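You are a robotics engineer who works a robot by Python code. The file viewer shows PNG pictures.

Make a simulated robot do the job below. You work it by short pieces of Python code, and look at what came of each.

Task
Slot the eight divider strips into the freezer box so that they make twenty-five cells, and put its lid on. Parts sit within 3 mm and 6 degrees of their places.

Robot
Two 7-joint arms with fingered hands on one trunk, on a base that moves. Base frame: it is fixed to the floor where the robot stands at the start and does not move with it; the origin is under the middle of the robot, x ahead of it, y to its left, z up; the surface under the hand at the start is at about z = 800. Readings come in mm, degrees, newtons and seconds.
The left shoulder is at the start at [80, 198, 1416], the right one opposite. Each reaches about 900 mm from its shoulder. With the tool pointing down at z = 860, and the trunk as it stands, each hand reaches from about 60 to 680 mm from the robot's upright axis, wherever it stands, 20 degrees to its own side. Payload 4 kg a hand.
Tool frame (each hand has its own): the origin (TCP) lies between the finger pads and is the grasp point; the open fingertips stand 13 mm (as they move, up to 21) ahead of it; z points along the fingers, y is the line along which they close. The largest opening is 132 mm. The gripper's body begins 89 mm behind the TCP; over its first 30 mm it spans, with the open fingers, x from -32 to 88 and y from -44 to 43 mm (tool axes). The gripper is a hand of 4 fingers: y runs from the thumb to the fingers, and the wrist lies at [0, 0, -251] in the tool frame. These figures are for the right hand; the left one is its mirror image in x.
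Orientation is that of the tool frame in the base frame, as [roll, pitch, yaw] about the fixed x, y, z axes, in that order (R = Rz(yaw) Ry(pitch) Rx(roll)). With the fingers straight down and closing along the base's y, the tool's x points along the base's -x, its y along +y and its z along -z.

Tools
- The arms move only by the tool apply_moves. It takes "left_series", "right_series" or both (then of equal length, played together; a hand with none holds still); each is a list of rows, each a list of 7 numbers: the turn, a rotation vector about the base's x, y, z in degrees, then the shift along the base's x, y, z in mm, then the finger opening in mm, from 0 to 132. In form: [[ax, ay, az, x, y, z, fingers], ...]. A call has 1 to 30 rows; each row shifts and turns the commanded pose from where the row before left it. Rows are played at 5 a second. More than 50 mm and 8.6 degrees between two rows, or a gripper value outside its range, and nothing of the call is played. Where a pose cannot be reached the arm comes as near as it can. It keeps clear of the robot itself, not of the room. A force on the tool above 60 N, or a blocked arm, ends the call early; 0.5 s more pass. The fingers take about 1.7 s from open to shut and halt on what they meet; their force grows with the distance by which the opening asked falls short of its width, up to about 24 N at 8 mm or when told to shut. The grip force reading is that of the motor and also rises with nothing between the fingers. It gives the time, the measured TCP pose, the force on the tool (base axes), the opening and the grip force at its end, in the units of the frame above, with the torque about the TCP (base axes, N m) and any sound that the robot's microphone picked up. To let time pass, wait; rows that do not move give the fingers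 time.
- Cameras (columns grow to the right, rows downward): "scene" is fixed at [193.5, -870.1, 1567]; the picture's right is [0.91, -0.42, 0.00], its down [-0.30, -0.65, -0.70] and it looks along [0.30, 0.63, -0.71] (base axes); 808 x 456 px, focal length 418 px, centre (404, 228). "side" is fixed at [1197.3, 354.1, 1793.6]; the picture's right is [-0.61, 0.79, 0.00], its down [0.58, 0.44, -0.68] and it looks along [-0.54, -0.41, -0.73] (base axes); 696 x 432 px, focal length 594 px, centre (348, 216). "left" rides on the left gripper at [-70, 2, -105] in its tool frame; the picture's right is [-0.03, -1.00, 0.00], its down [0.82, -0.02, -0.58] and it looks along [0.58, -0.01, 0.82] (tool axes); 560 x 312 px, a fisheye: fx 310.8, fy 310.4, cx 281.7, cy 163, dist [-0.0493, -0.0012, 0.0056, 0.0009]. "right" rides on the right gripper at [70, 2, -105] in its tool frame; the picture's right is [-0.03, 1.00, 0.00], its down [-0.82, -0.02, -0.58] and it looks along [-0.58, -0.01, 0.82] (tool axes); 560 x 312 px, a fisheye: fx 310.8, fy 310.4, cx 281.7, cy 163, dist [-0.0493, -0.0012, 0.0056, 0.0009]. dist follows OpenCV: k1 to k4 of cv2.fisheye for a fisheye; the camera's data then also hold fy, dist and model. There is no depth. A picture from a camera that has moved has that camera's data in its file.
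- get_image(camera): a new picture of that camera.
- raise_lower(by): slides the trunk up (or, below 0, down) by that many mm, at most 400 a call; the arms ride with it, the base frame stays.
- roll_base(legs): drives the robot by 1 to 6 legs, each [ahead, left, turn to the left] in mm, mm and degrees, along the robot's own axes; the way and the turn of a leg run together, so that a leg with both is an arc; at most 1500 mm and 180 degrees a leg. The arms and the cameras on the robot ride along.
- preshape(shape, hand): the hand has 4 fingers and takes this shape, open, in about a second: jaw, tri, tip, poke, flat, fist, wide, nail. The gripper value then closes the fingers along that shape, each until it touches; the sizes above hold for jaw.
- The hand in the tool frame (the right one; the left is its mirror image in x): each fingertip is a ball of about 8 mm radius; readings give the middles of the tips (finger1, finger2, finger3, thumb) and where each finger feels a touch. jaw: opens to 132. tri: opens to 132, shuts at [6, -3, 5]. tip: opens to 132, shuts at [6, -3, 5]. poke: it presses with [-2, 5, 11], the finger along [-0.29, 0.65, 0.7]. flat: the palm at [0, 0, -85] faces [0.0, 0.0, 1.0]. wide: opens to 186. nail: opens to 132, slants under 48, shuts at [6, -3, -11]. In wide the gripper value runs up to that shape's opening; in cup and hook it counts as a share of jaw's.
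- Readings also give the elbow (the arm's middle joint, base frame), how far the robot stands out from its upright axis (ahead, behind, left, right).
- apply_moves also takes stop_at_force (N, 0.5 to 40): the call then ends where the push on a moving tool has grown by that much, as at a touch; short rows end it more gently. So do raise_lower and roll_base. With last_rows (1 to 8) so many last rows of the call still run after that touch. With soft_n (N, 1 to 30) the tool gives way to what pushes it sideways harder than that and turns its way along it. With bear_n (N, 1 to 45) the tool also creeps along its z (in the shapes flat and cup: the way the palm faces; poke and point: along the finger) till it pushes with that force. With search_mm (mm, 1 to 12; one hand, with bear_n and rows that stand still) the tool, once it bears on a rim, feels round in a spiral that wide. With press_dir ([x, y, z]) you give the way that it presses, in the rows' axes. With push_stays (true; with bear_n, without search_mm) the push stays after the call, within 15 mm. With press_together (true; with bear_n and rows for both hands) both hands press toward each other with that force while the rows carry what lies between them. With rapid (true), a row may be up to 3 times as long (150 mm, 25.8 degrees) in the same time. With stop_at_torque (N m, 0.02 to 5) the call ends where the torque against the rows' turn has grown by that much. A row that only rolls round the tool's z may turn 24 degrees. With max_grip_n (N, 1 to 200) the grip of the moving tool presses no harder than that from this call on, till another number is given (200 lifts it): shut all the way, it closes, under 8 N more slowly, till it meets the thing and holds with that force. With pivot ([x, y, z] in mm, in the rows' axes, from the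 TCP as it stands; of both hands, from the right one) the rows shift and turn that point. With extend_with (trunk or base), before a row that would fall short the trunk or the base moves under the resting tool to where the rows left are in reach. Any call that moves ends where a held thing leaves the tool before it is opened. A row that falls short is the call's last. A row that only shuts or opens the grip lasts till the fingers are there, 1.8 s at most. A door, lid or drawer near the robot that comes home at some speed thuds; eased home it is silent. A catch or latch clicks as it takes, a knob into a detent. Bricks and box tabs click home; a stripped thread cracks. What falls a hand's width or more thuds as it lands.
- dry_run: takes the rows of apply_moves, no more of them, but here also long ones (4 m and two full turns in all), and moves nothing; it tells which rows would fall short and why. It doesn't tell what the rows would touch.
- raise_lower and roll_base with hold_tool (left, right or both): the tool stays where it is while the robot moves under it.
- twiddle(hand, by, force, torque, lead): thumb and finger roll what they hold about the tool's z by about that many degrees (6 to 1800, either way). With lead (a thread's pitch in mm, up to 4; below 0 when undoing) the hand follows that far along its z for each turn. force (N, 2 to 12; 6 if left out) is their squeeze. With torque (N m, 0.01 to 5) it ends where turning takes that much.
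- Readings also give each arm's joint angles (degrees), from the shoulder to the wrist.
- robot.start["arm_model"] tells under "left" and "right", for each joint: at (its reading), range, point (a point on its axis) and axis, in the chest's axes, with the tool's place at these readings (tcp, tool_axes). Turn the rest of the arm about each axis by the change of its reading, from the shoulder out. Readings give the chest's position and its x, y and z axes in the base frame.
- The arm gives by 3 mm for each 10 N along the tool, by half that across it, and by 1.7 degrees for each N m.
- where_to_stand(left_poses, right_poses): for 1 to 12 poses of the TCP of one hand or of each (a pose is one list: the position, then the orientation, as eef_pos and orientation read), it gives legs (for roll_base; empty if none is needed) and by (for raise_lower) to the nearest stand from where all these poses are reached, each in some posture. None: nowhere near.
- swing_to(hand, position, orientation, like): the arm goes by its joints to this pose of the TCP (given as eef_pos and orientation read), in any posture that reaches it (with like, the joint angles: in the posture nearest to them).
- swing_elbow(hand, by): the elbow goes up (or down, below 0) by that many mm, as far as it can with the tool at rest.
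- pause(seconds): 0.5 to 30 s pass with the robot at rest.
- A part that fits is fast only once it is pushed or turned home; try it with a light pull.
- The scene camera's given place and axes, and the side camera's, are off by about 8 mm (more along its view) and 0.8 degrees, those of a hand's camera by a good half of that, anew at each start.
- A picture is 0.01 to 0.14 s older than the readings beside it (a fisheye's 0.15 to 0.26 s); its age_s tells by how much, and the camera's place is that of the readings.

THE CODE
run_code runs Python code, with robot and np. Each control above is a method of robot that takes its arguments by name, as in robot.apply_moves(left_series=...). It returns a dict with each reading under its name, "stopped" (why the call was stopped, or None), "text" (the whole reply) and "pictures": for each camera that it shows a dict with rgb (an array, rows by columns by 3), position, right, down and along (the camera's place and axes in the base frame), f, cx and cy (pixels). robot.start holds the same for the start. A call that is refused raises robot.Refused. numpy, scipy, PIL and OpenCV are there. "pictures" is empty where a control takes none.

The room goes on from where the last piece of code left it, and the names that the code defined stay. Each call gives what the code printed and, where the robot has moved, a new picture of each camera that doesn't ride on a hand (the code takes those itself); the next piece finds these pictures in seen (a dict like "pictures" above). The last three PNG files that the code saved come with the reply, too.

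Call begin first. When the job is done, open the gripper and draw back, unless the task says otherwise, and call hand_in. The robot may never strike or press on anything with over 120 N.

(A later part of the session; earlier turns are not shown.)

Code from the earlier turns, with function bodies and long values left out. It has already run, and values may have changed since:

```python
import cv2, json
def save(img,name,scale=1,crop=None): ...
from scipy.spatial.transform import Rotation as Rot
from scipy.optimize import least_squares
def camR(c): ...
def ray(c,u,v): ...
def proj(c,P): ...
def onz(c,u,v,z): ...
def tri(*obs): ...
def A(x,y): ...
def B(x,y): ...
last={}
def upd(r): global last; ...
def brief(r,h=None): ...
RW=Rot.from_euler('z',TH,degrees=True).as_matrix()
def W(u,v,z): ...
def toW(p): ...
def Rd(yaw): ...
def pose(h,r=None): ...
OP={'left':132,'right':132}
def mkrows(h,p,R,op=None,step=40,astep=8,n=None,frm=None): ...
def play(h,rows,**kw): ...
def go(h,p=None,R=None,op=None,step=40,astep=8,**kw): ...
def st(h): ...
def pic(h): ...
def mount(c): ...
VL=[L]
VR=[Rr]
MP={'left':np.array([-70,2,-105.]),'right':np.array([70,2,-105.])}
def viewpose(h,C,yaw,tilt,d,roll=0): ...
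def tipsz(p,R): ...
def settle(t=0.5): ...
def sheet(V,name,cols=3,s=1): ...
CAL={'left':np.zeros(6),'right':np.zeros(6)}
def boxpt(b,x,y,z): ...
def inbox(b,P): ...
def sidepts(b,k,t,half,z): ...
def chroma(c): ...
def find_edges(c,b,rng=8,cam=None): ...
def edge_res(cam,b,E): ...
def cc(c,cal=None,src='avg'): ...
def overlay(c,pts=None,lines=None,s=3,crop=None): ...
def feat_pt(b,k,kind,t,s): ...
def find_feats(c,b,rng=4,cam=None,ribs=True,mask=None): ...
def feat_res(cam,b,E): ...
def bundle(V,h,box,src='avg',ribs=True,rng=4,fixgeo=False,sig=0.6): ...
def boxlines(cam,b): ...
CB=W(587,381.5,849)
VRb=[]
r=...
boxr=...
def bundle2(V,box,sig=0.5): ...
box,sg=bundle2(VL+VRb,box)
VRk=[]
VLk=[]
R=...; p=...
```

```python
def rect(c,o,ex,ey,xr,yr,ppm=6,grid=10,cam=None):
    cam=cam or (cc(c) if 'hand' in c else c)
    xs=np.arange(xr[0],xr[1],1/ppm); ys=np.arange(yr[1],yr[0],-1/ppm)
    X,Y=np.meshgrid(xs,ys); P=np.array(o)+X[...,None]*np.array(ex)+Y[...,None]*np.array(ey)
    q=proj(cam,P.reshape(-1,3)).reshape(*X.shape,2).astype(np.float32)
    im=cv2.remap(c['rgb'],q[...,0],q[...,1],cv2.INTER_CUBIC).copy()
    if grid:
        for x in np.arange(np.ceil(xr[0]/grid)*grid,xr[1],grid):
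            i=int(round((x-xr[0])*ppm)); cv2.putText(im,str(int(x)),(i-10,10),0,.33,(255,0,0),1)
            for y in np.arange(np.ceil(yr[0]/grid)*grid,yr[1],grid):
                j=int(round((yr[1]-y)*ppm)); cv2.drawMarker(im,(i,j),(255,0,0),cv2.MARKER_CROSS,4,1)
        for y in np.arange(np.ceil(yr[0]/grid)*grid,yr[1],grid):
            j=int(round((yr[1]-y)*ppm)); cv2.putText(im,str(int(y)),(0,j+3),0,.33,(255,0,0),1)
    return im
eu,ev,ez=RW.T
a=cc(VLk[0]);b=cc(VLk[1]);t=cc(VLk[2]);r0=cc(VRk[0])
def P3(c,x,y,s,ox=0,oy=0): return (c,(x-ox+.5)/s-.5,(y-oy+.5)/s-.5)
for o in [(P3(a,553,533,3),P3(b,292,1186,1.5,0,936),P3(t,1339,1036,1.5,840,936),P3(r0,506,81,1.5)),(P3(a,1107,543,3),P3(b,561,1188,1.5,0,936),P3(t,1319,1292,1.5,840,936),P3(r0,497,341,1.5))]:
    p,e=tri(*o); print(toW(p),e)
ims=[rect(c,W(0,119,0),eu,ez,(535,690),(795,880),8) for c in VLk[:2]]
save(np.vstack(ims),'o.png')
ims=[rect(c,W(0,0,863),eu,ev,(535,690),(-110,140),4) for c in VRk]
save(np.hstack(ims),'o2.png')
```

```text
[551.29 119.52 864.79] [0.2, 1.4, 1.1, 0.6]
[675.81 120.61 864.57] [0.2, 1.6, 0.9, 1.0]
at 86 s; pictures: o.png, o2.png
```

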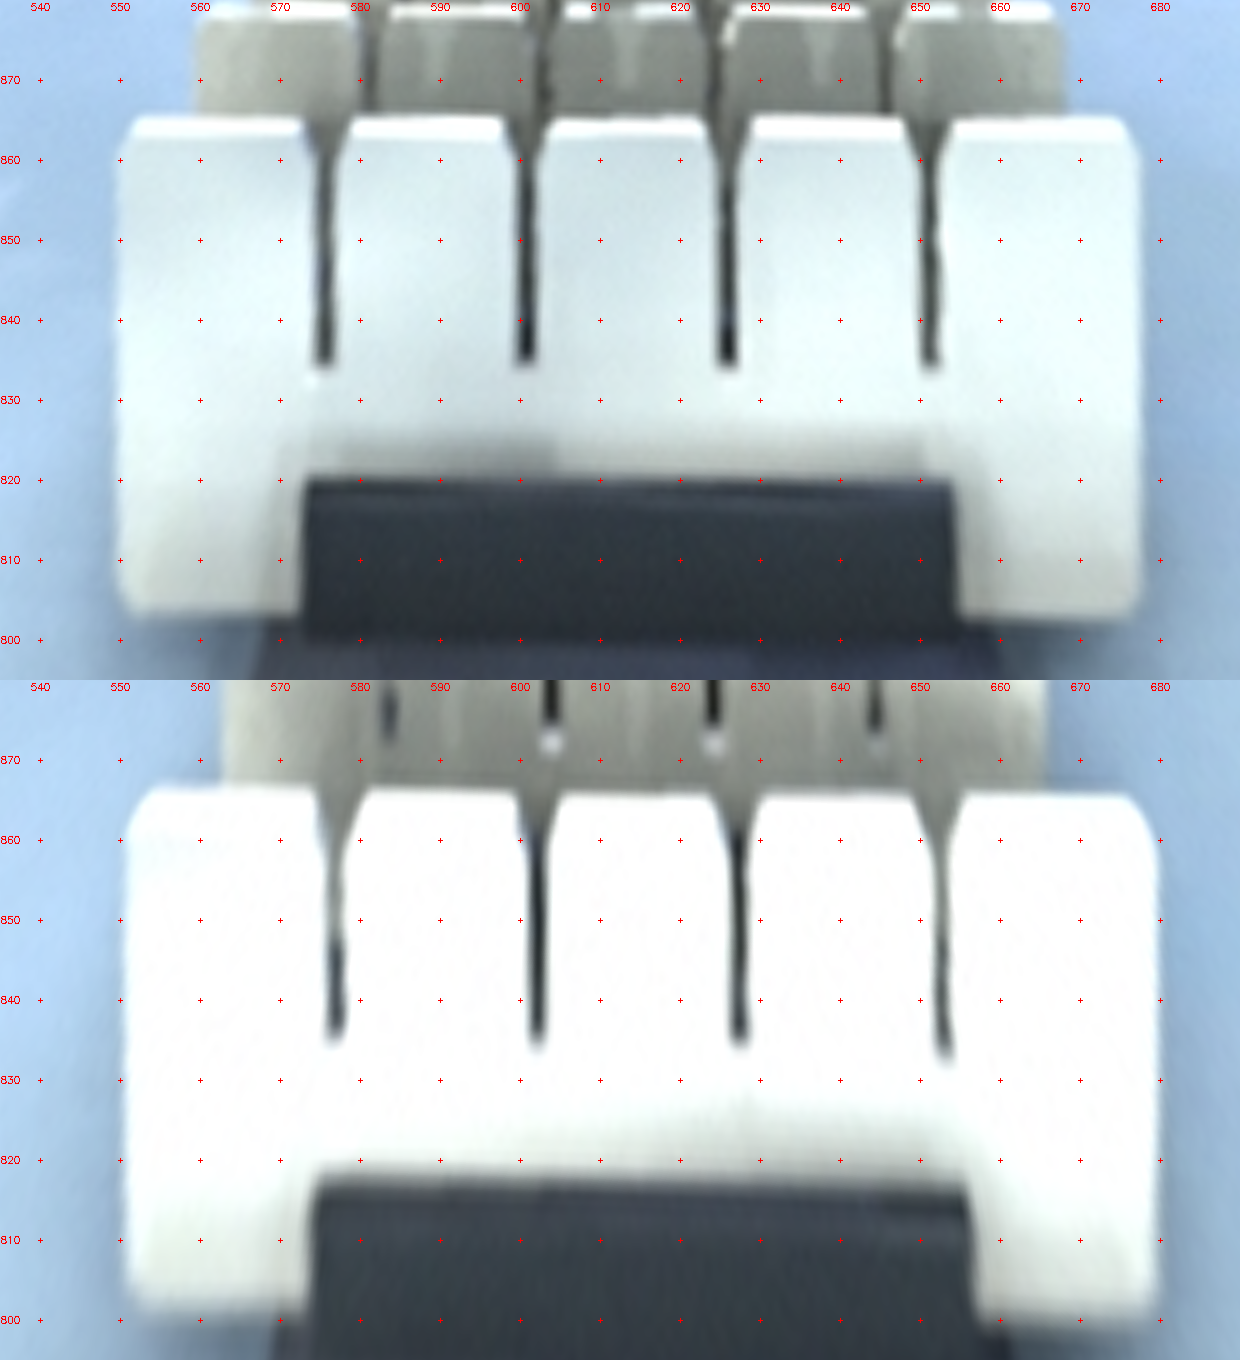

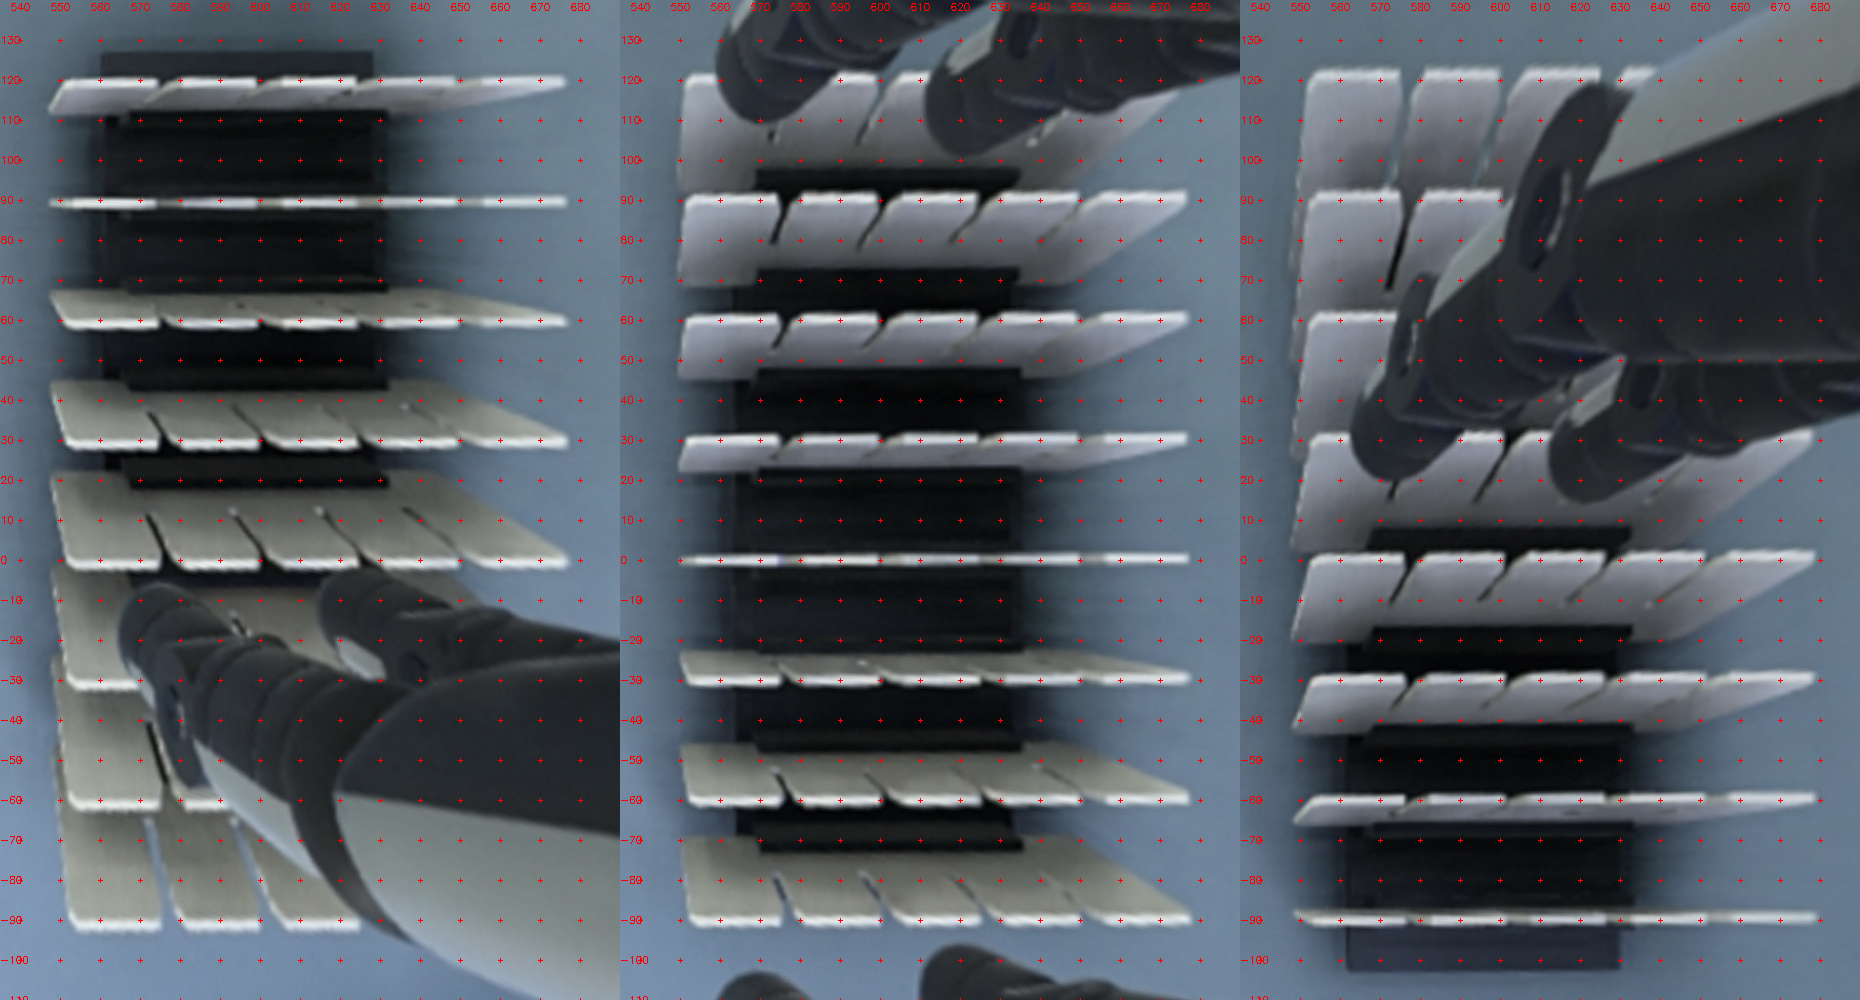

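```python
SV=[119.7,89.8,60.0,30.0,0.2,-29.8,-59.8,-89.8]; SU=613.8; STOP=864.5
go('left',W(SU,SV[0],930),Rd(0.2))
r=play('left',[[0,0,0,0,0,0,12]]); settle(); print(last['text'])
L=pic('left')
# right camera looks at the left fingers from the right side
p,R=viewpose('right',W(SU,SV[0],945),90,-25,290); print(toW(p),tipsz(p,R))
rows=mkrows('right',p,R); print(robot.dry_run(right_series=rows)['text'])
save(L['rgb'],'l.png',3)
```

```text
time: 89.6
left_eef_pos: [580.3, -235.0, 929.7]
left_orientation: [180.0, -0.1, -32.6]
left_wrist_force: [0.5, -0.8, -0.5]
left_mean force: [0.03, -0.58, 0.18]
left_ft_torque: [0.0, 0.0, 0.0]
left_opening: 11.6
left_finger_force: 0.0
left_shape: jaw
left_fingertips: [[-18.0, 14.4, 4.5], [18.0, 13.7, 4.4], [18.3, -13.9, 4.5], [-17.7, -13.2, 5.7]]
left_joint angles: [-29.9, 29.9, 18.2, 61.1, 126.0, 139.9, 66.6]
left_elbow: [440.4, 36.0, 1117.4]
right_eef_pos: [386.2, -432.6, 959.5]
right_orientation: [179.9, 0.1, 147.0]
right_wrist_force: [-0.1, -0.5, 0.1]
right_mean force: [0.27, 0.05, -0.18]
right_ft_torque: [-0.01, -0.01, 0.0]
right_opening: 132.2
right_finger_force: 0.2
right_shape: jaw
right_fingertips: [[18.8, 73.4, 4.6], [-17.8, 74.3, 5.3], [-17.3, -73.4, 5.1], [17.6, -73.6, 4.6]]
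right_joint angles: [19.5, -7.0, 64.2, 57.3, 116.9, 151.8, 6.9]
right_elbow: [205.5, -201.4, 1119.8]
trunk travel left (down, up): [-754.0, 86.0]
robot x, y, heading: [163.0, 120.6, -33.2]
stands out: [600.0, 275.0, 289.0, 425.0]
chest position: [164.6, 120.3, 1346.4]
chest axes: [[0.8353, -0.5498, -0.0026], [0.5498, 0.8353, 0.0012], [0.0015, -0.0024, 1.0]]
[ 611.74  -24.14 1023.17] 1003.0342540237664
every row is in reach
right fingertips at the last pose, as now bent (base frame): [[432.0, -323.0, 1012.0], [449.0, -296.0, 1027.0], [574.0, -376.0, 1028.0], [556.0, -404.0, 1012.0]]
at 90 s; pictures: scene, side, l.png
```

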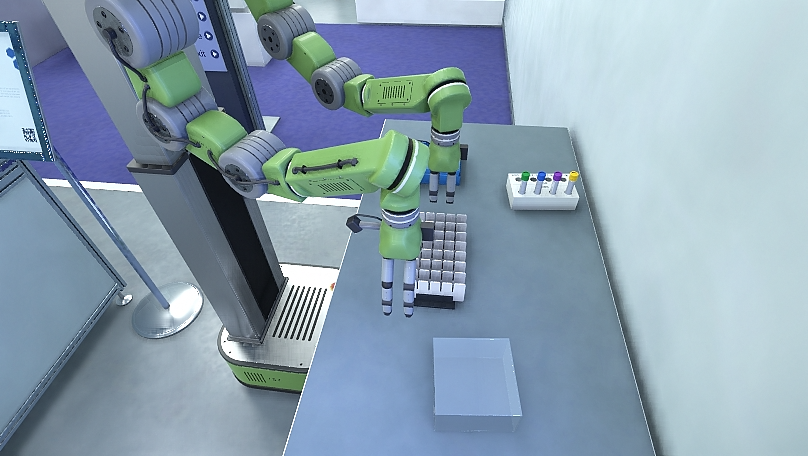

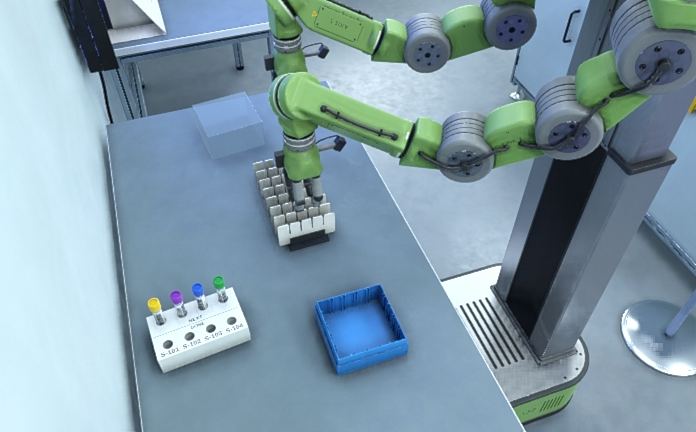

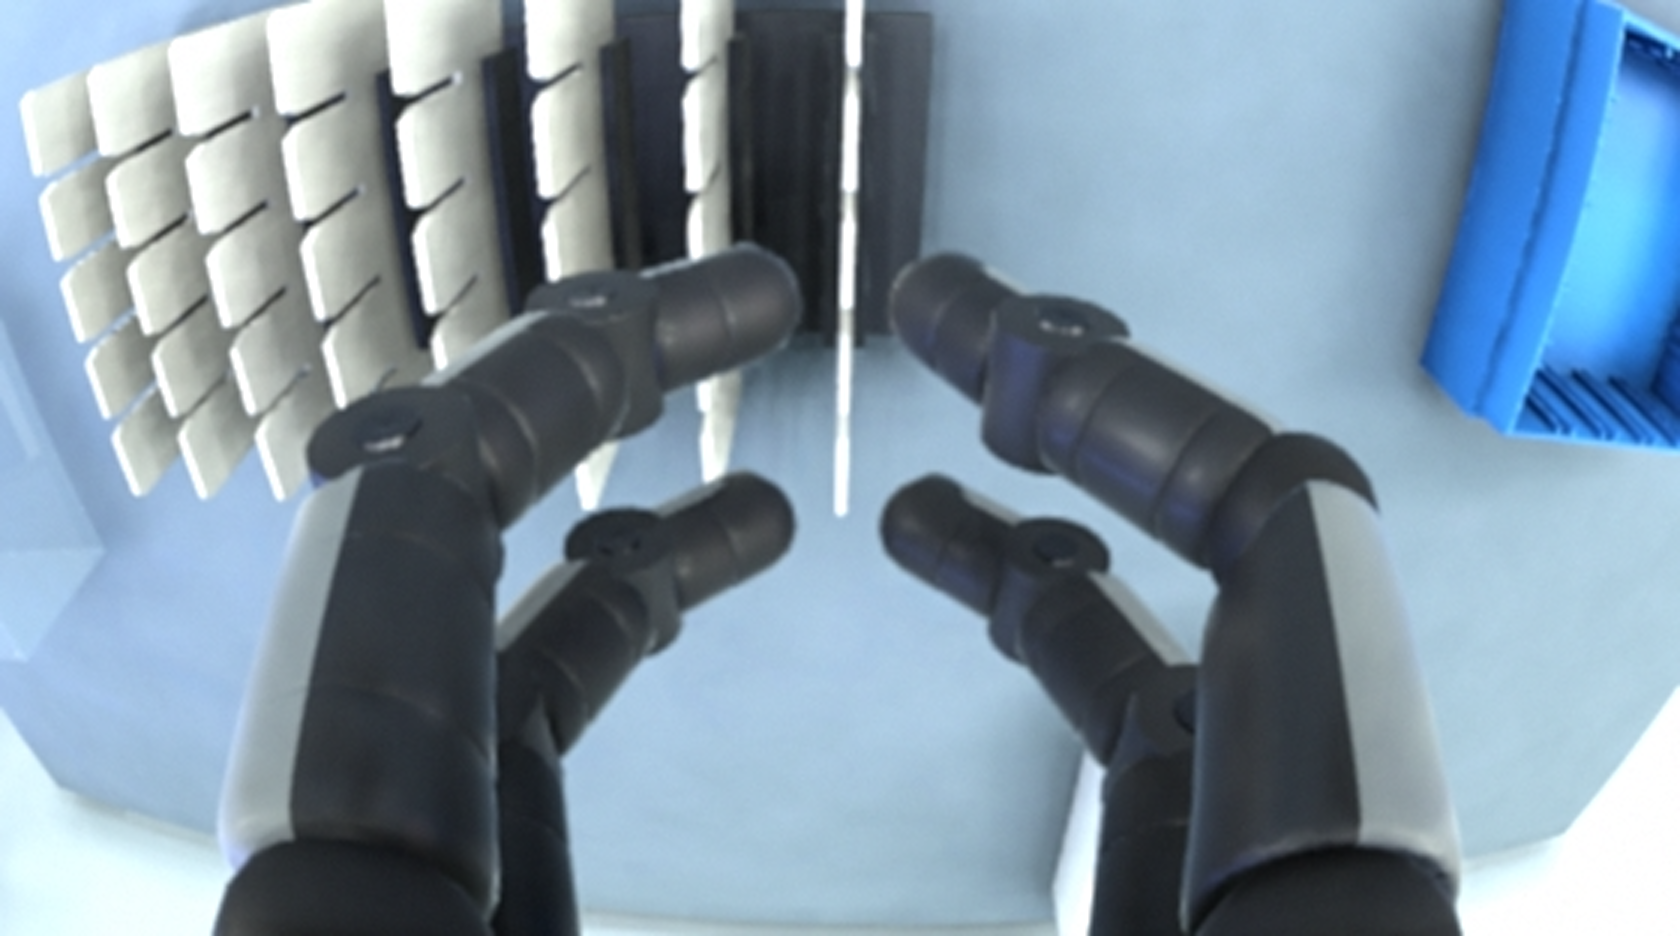

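```python
def toolcam(c):
    # camera in the tool frame (nominal mount + calibration)
    h=c['hand']; d=dict(c)
    Rm=MR[h]; cal=CAL[h]
    d['position']=MPc[h]+Rm.T@cal[:3]; d['right'],d['down'],d['along']=Rot.from_rotvec(cal[3:],degrees=True).as_matrix()@Rm
    return d
MR={};MPc={}
for h,V in(('left',VL+VLk),('right',VR+VRb+VRk)):
    M=np.mean([mount(c)[1] for c in V],0); U,_,Vt=np.linalg.svd(M); MR[h]=U@Vt
    mm=np.array([mount(c)[0] for c in V]); print(h,mm.mean(0),mm.std(0))
    MPc[h]=(mm.mean(0)+MP[h])/2
tc=toolcam(L)
ims=[rect(L,[x,0,0],[0,-1,0],[0,0,-1],(-70,70),(-25,60),8,cam=tc) for x in(-18,18)]
save(np.vstack(ims),'o.png')
```

```text
left [ -69.39    1.46 -104.62] [0.75 0.68 0.63]
right [  69.68    1.65 -104.93] [0.64 0.61 0.85]
at 90 s; pictures: o.png
```

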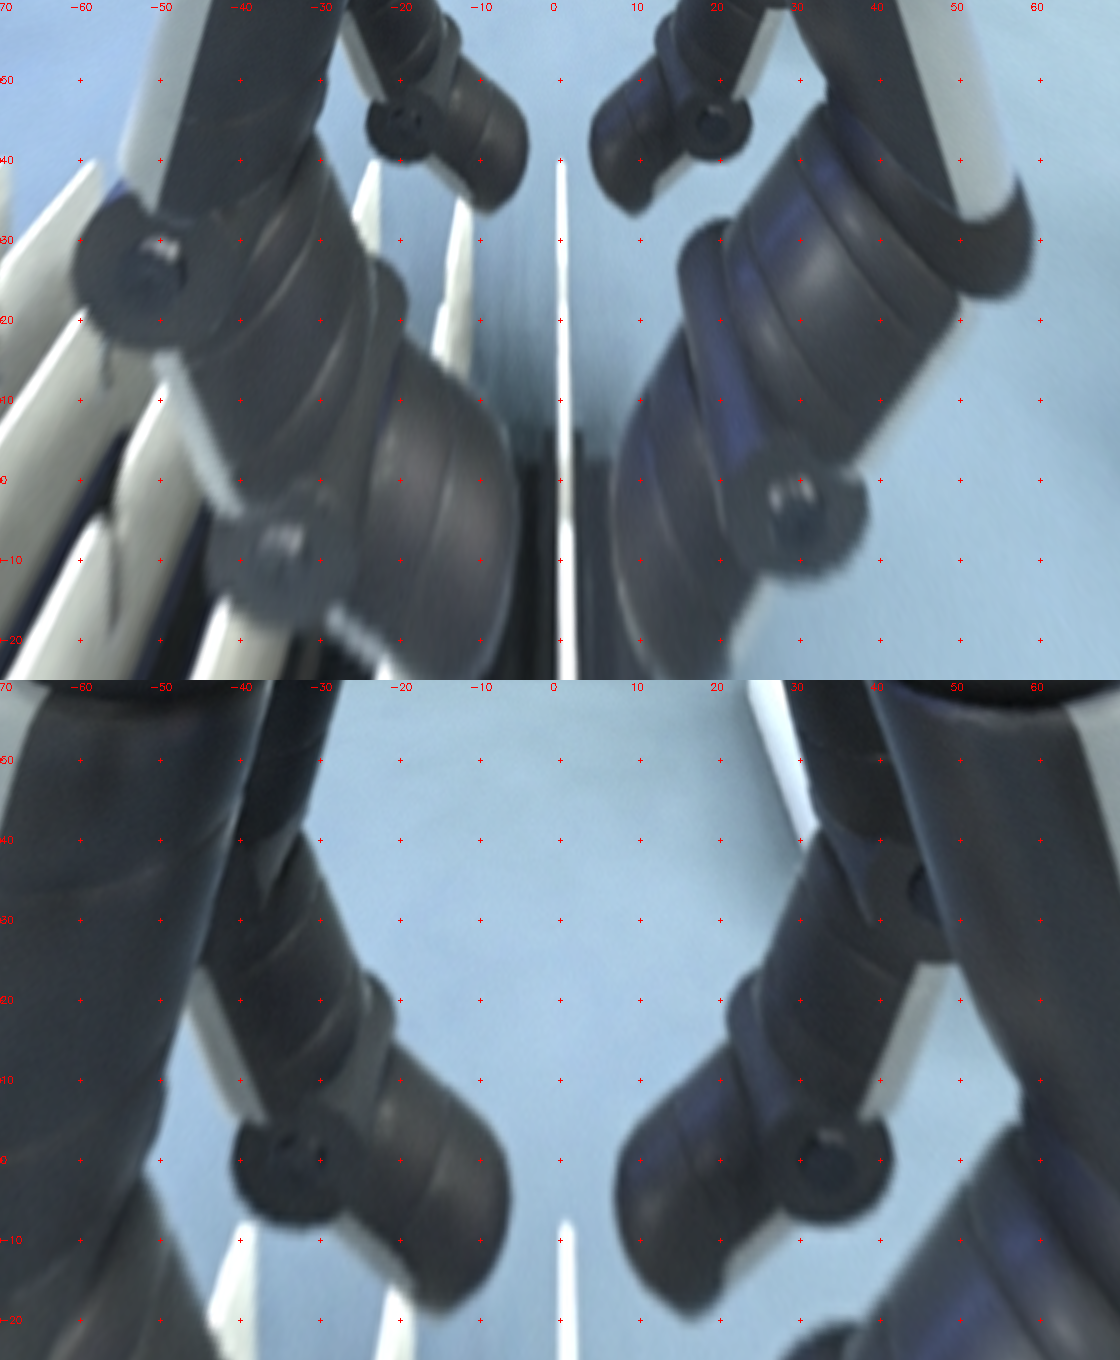

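```python
go('left',W(560,300,1000),Rd(-90))
play('left',[[0,0,0,0,0,0,8]]); settle()
p,R=viewpose('right',W(560,300,1010),90,-52,230); print(toW(p),tipsz(p,R))
go('right',W(560,-50,1020),Rd(240))
rows=mkrows('right',p,R); print(robot.dry_run(right_series=rows)['text'])
```

```text
[ 558.78  196.24 1011.49] 986.2242354796986
right hand would fall short: row 7, 8 (row 7: joint 5 at its end (1 is at the shoulder); short by 17.0 mm and 4.0 degrees; another posture of the arm reaches the last pose; with extend_with the robot looks for a place from which the rows are in reach)
right fingertips at the last pose, as now bent (base frame): [[511.0, -106.0, 995.0], [523.0, -87.0, 1023.0], [647.0, -168.0, 1023.0], [635.0, -187.0, 994.0]]
at 96 s; pictures: scene, side
```

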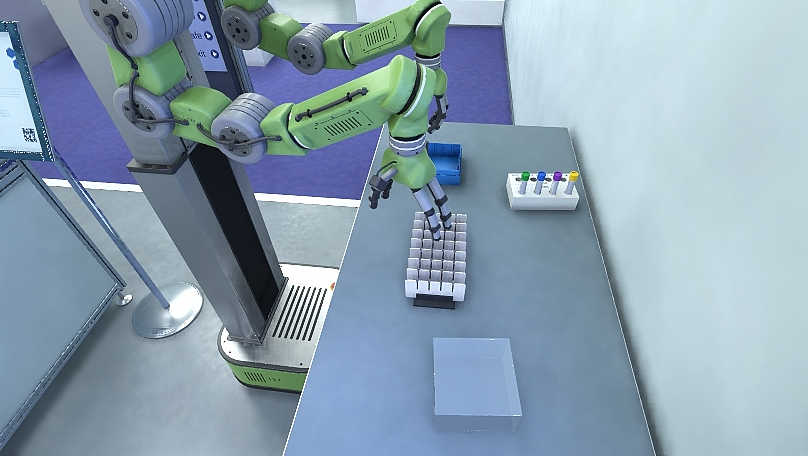

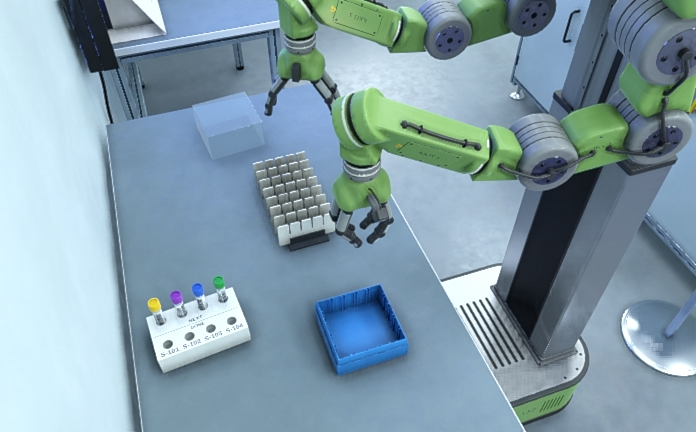

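```python
AM=robot.start['arm_model']
def fkc(h,q,pts=False):
    m=AM[h]; R=np.eye(3); t=np.zeros(3); J=[]
    for i in range(7):
        a=np.array(m['axis'][i]); a=a/np.linalg.norm(a); p=np.array(m['point'][i])
        J.append(R@p+t)
        Ri=Rot.from_rotvec(a*(q[i]-m['at'][i]),degrees=True).as_matrix()
        t=R@(p-Ri@p)+t; R=R@Ri
    T=np.array(m['tool_axes']).T; U,_,Vt=np.linalg.svd(T)
    return (R@np.array(m['tcp'])+t,R@U@Vt,J)
def chest():
    A=np.array(last['chest axes']); U,_,Vt=np.linalg.svd(A); return np.array(last['chest position']),U@Vt
def fk(h,q):
    p,R,J=fkc(h,q); c,A=chest(); return c+A@p,A@R,[c+A@j for j in J]
# check axes convention
for h in('left','right'):
    p,R,J=fk(h,last[h+'_joint angles']); p0,R0=pose(h); print(p-p0,Rot.from_matrix(R@R0.T).as_rotvec(degrees=True))
```

```text
[-124.63  535.28    2.68] [-0.1  -0.34 66.72]
[259.6  536.54   3.12] [-0.07 -0.27 66.73]
at 96 s; pictures: none, as the robot has not moved
```

```python
def chest():
    A=np.array(last['chest axes']).T; U,_,Vt=np.linalg.svd(A); return np.array(last['chest position']),U@Vt
for h in('left','right'):
    p,R,J=fk(h,last[h+'_joint angles']); p0,R0=pose(h); print(p-p0,Rot.from_matrix(R@R0.T).as_rotvec(degrees=True))
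def ik(h,p,R,q0,free=False):
    lo,hi=np.array(AM[h]['range']).T
    if free: lo=lo.copy();hi=hi.copy();lo[[4,6]]=-720;hi[[4,6]]=720
    def f(q):
        a,B,_=fk(h,q); return np.r_[a-p,3*Rot.from_matrix(B@R.T).as_rotvec(degrees=True),0.01*(q-q0)[1:4]]
    s=least_squares(f,np.clip(q0,lo+1,hi-1),bounds=(lo,hi)); return s.x,np.linalg.norm(s.fun[:6])
def Rzx(z,x):
    z=RW@np.array(z,float);z/=np.linalg.norm(z); x=RW@np.array(x,float); x-=z*(z@x); x/=np.linalg.norm(x); return np.c_[x,np.cross(z,x),z]
for name,p,R in [('down',W(613,0,880),Rd(180)),('in',W(560,160,1080),Rzx([0,1,0],[-1,0,0])),('in,camup',W(560,160,1080),Rzx([0,1,0],[0,0,1]))]:
    for q0 in ([0,0,45,60,125,140,35],[0,0,45,60,55,-140,-35],[0,0,45,60,145,-120,-35],[0,0,45,60,-145,120,35]):
        print(name,*ik('right',p,R,np.array(q0,float)))
```

```text
[-1.84  2.27  1.15] [-0.1  -0.08  0.01]
[-0.99  2.13  1.23] [-0.04 -0.05  0.01]
down [ -0.96   4.28  41.98  54.89 135.39 126.3   45.96] 0.00045892883749527695
down [  -0.96    4.3    41.96   54.87   44.68 -126.27  -44.76] 0.0004609535777661741
down [  -0.96    4.3    41.96   54.87   44.68 -126.27  -44.76] 0.0004609541008592928
down [  14.04  -24.7    95.      2.   -164.     68.25   41.84] 106.03348143325559
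in [  7.3   11.31  76.06   2.   164.   164.     4.99] 112.68346854161207
in [  11.48   -5.29   42.04   59.03  136.53 -127.29  -38.78] 0.00014527648612551127
in [  11.48   -5.29   42.04   59.03  136.53 -127.29  -38.78] 0.00014527624811517279
in [  11.49   -5.3    42.05   59.04 -134.03  127.31   50.67] 0.0001463296912859181
in,camup [  7.3   11.3   76.08   2.   164.   164.    95.  ] 112.68540927294399
in,camup [  11.48   -5.3    42.05   59.04  136.53 -127.29   51.23] 0.00014586633595246542
in,camup [  11.48   -5.3    42.05   59.04  136.53 -127.29   51.23] 0.00014586633615241523
in,camup [  11.49   -5.31   42.05   59.05 -134.03  127.31  140.68] 0.00014692098992416533
at 96 s; pictures: none, as the robot has not moved
```

```python
def eul(R): return Rot.from_matrix(R).as_euler('xyz',degrees=True).tolist()
def swingq(h,q):
    p,R,J=fk(h,q)
    r=upd(robot.swing_to(hand=h,position=p.tolist(),orientation=eul(R),like=[float(x) for x in q]))
    if r.get('stopped'): print('STOPPED',r['stopped'])
    st(h)
go('left',W(520,560,1000),Rd(0)); st('left')
go('right',W(520,-130,1000),Rd(180)); st('right')
q=np.array(last['right_joint angles'])
for w in [(110,80,20),(90,25,0),(90,-25,0),(70,-80,-20),(180-q[4],-q[5],-q[6])]:
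    q2=q.copy();q2[4:]=w; print(toW(fk('right',q2)[0]))
qn,e=ik('right',*pose('right'),np.r_[q[:4],180-q[4],-q[5],-q[6]]); print(qn,e)
try:
    swingq('right',qn)
except robot.Refused as ex:
    print('refused',ex)
```

```text
left W [520.23 561.29 999.2 ] [179.9  -0.1   0.2] F [0.31 0.08 0.2 ] T [-0.03, -0.01, 0.01] op 8.5 gf 0.0 q [25.6, -13.8, 69.8, 62.5, 104.8, 165.1, -10.4]
right W [ 519.72 -130.49 1000.2 ] [ 179.8    0.  -179.9] F [-0.01 -0.72  0.  ] T [0.02, 0.01, 0.0] op 132.2 gf 0.0 q [18.4, -18.5, 73.7, 63.3, 105.0, 165.1, -4.0]
[ 613.67 -343.11 1160.95]
[ 687.03 -284.83 1356.53]
[ 746.16 -110.67 1356.41]
[ 723.34  -20.   1160.72]
[ 518.01 -132.01 1002.51]
[  18.45  -18.12   73.58   62.51   74.56 -164.    -34.48] 7.44515838881198e-05
right W [ 520.66 -130.84 1000.5 ] [179.9  -0.2 180. ] F [ 0.44  0.05 -0.4 ] T [0.03, 0.01, 0.0] op 132.3 gf 0.0 q [18.4, -24.0, 90.0, 49.4, 66.3, -155.1, -42.7]
at 109 s; pictures: scene, side
```

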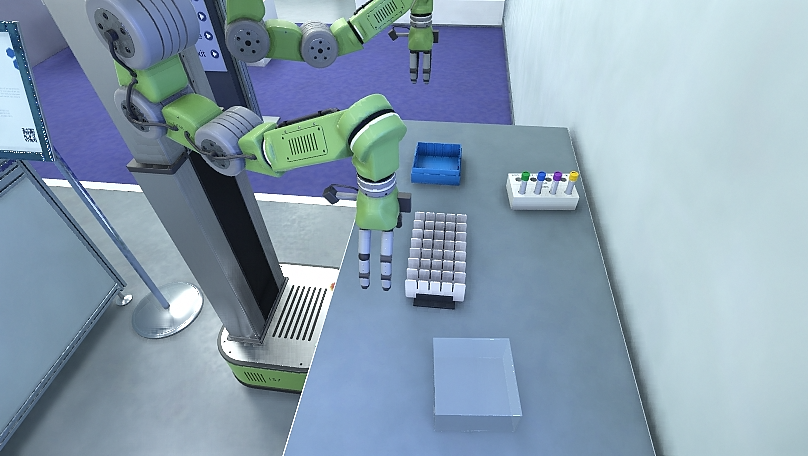

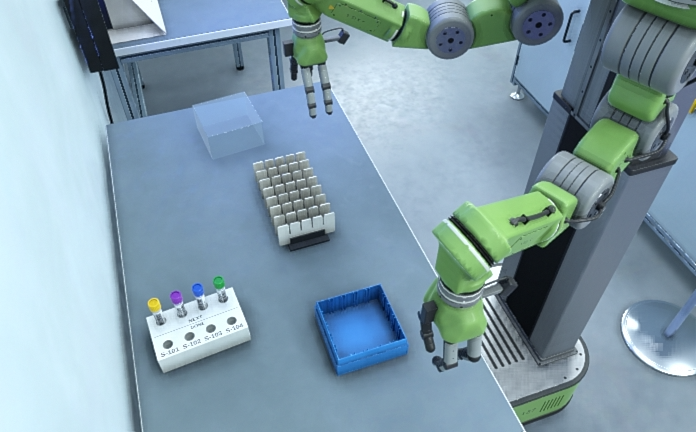

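```python
q=np.array(last['left_joint angles'])
qn,e=ik('left',*pose('left'),np.r_[q[0],-22,85,52,68,-157,-45]); print(qn,e)
swingq('left',qn)
def safe(h,p,R,op=None,**kw):
    rows=mkrows(h,p,R,op,**kw)
    t=robot.dry_run(**{h+'_series':rows[:30]})['text']
    if not t.startswith('every row'): raise RuntimeError(t)
    return play(h,rows)
safe('left',W(560,300,970),Rd(90)); st('left')
p,R=viewpose('right',W(560,300,985),90,-52,270); print(toW(p),tipsz(p,R))
```

```text
[  25.16  -17.91   84.2    49.63   67.12 -156.18  -47.58] 0.0003204213981689769
Traceback (most recent call last):
  File "code24", line 4, in <module>
    swingq('left',qn)
    ~~~~~~^^^^^^^^^^^
  File "code23", line 5, in swingq
    r=upd(robot.swing_to(hand=h,position=p.tolist(),orientation=eul(R),like=[float(x) for x in q]))
          ~~~~~~~~~~~~~~^^^^^^^^^^^^^^^^^^^^^^^^^^^^^^^^^^^^^^^^^^^^^^^^^^^^^^^^^^^^^^^^^^^^^^^^^^
Refused: it found no way there; nothing moved
at 109 s; pictures: scene, side
```

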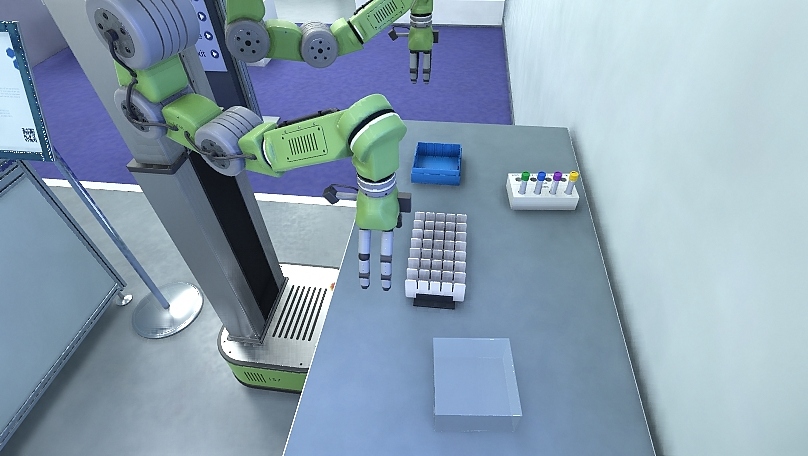

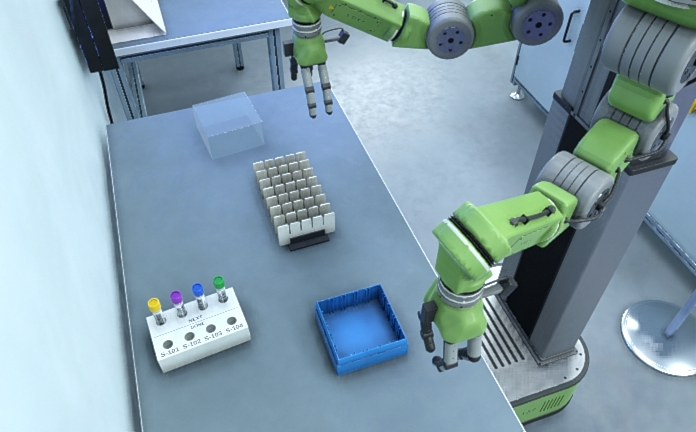

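```python
def safe(h,p,R,op=None,**kw):
    rows=mkrows(h,p,R,op,**kw)
    t=robot.dry_run(**{h+'_series':rows[:30]})['text']
    if not t.startswith('every row'): raise RuntimeError(t)
    return play(h,rows)
base=[20,-15,75,50]
for w in [(110,85,10),(90,30,0),(90,-30,0),(70,-85,-20),(60,-140,-45)]:
    q2=np.r_[base,w]; print(toW(fk('left',q2)[0]))
    try: swingq('left',q2)
    except robot.Refused as ex: print('refused',ex); break
```

```text
[ 612.53  735.53 1069.12]
left W [ 612.4   736.45 1069.1 ] [-122.5   14.2  -27.1] F [-0.47  0.17  0.2 ] T [0.0, 0.01, 0.07] op 8.6 gf 0.1 q [20.4, -12.6, 67.0, 57.1, 110.4, 86.0, 8.4]
[ 713.28  706.43 1275.04]
left W [ 714.9  707.5 1275.6] [-56.7  62.7 -13.5] F [-0.09 -0.78  0.1 ] T [0.0, 0.03, -0.01] op 8.6 gf 0.1 q [20.3, -12.2, 66.3, 58.3, 94.9, 30.2, -5.5]
[ 786.38  502.   1281.47]
left W [ 786.46  502.75 1280.1 ] [56.9 62.8 52.9] F [-0.25  0.2  -0.3 ] T [0.02, -0.03, 0.02] op 8.6 gf 0.0 q [20.3, -15.3, 74.4, 51.6, 88.9, -30.4, 1.6]
[ 726.17  415.51 1087.22]
left W [ 725.86  415.58 1085.2 ] [121.4   5.9  60.9] F [0.75 0.13 0.2 ] T [0.02, -0.02, 0.0] op 8.6 gf 0.1 q [20.3, -15.0, 73.9, 51.7, 70.5, -85.6, -19.6]
[557.58 508.86 967.24]
left W [556.88 509.62 966.7 ] [174.5  -2.1   8.7] F [0.8  0.05 0.3 ] T [0.04, 0.03, -0.02] op 8.6 gf 0.0 q [20.4, -16.5, 77.7, 48.4, 59.3, -138.9, -46.3]
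at 119 s; pictures: scene, side
```

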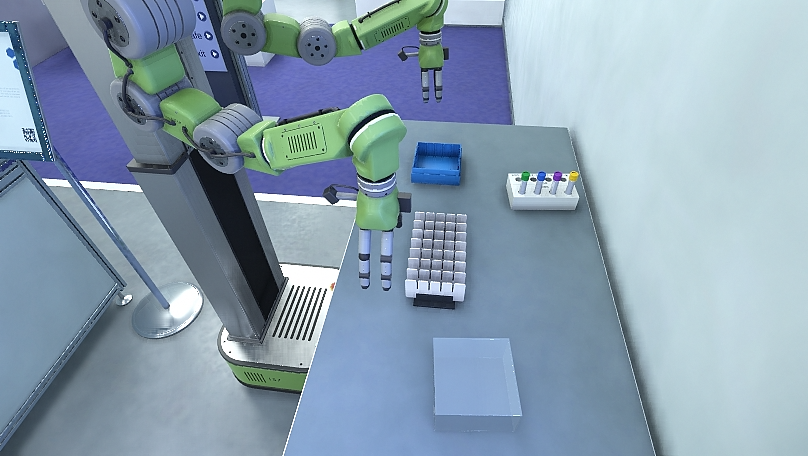

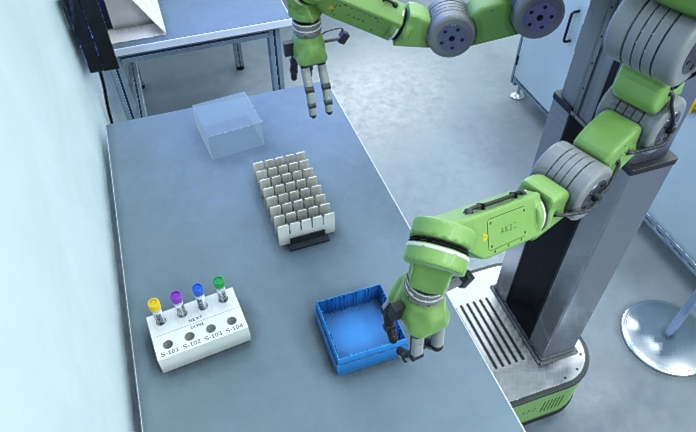

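```python
safe('left',W(570,340,970),Rd(-90)); st('left')
safe('right',W(560,0,1000),Rd(250)); 
p,R=viewpose('right',W(570,340,985),90,-52,240); print(toW(p),tipsz(p,R))
safe('right',p,R); settle(); st('right')
c=pic('right'); pl,Rl=pose('left')
ims=[rect(c,pl+Rl@[x,0,0],Rl@[0,1,0],Rl@[0,0,-1],(-70,70),(-25,60),8) for x in(18,)]
save(np.vstack(ims),'o.png'); save(c['rgb'],'r.png',2)
```

```text
left W [570.72 338.67 968.8 ] [180.    0.2 -89.9] F [-0.56 -0.6  -0.6 ] T [-0.01, -0.04, -0.03] op 8.6 gf 0.0 q [-6.5, -11.6, 67.8, 56.8, 60.6, -148.7, -112.3]
[568.64 226.26 986.96] 961.7012110700452
right W [569.02 225.61 987.9 ] [-179.8   52.   -90.3] F [0.11 0.19 0.2 ] T [0.04, -0.03, -0.01] op 132.3 gf 0.0 q [-5.1, -8.4, 49.9, 64.1, 91.5, -117.4, -125.3]
at 126 s; pictures: scene, side, o.png, r.png
```

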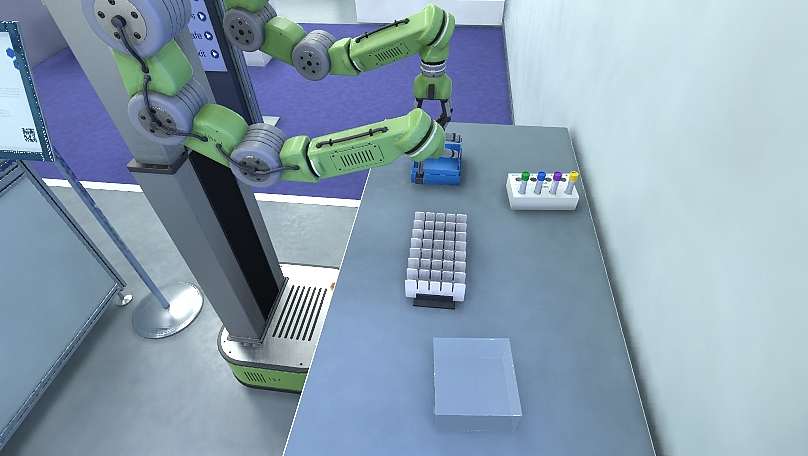

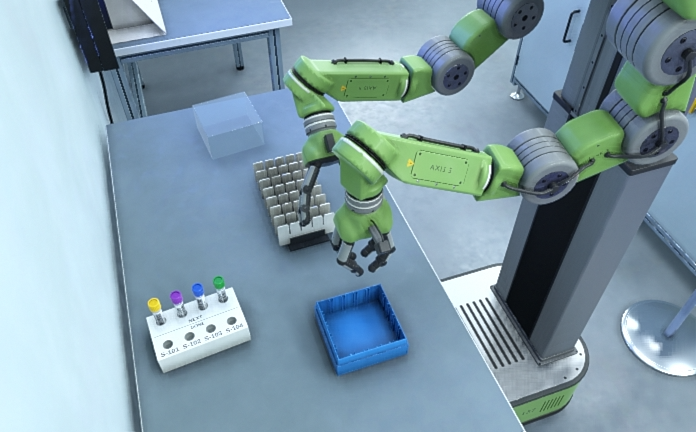

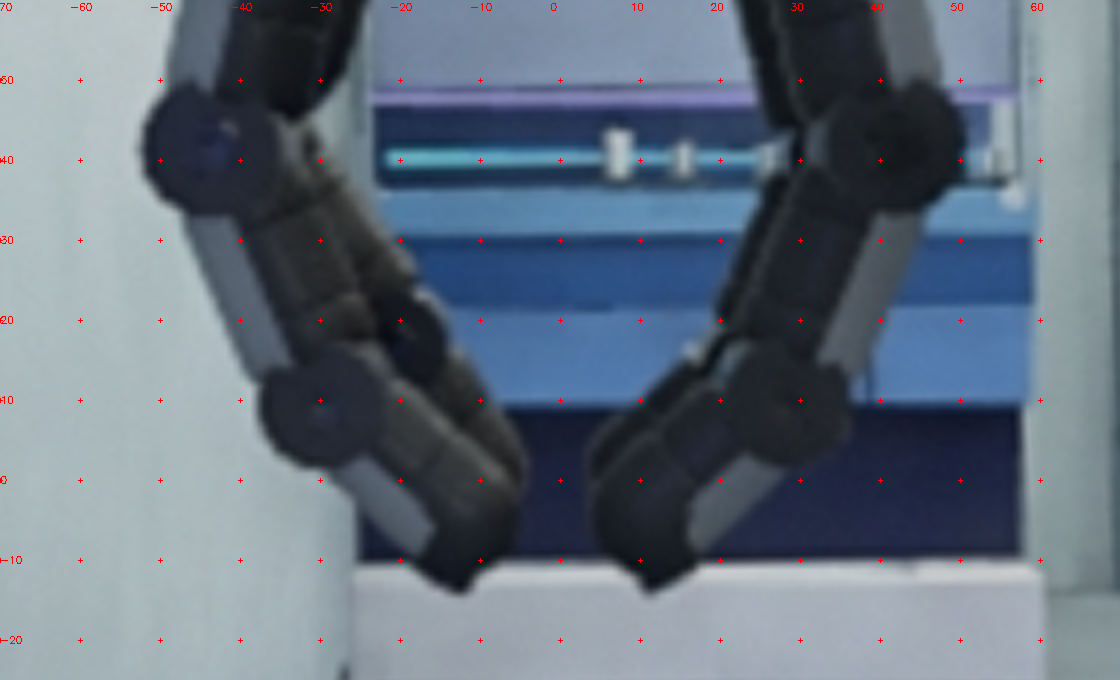

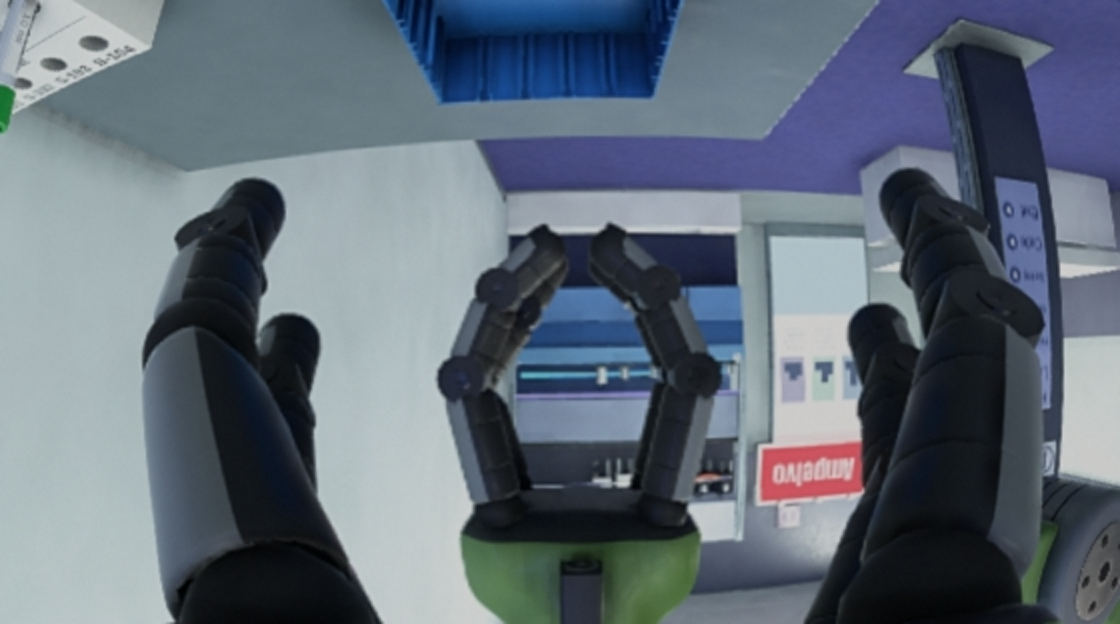

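```python
def nudge(h,dW=(0,0,0),rW=(0,0,0),op=None,n=1,**kw):
    op=OP[h] if op is None else op
    row=[*map(float,RW@np.array(rW,float)/n),*map(float,RW@np.array(dW,float)/n),float(op)]
    return play(h,[row]*n,**kw)
def tpose(c):
    # best estimate of the tool pose from the reading and the picture's data
    h=c['hand']; Rc=camR(c); U,_,Vt=np.linalg.svd(Rc); R2=(U@Vt).T@MR[h]
    R=Rot.from_matrix([c['tR'],R2]).mean().as_matrix()
    p=(c['tp']+np.array(c['position'])-R@MPc[h]+0)/2
    return p+c.get('dp',0),R
safe('right',W(540,-60,1010),Rd(250))
safe('left',W(SU,SV[0],930),Rd(0.2)); 
safe('left',W(SU,SV[0],888),Rd(0.2),op=8); settle(); st('left')
L=pic('left'); tc=toolcam(L); p,R=tpose(L); print(toW(p))
save(rect(L,[0,0,p[2]-STOP],[1,0,0],[0,-1,0],(-70,70),(-40,40),10,cam=tc),'o.png')
```

```text
left W [612.67 120.77 888.1 ] [179.9   0.    0.1] F [-0.07  1.03 -0.9 ] T [0.01, 0.03, 0.03] op 8.6 gf 0.0 q [-29.9, 19.5, 47.3, 25.6, 37.0, -112.7, -22.8]
[612.43 120.7  887.91]
at 133 s; pictures: scene, side, o.png
```

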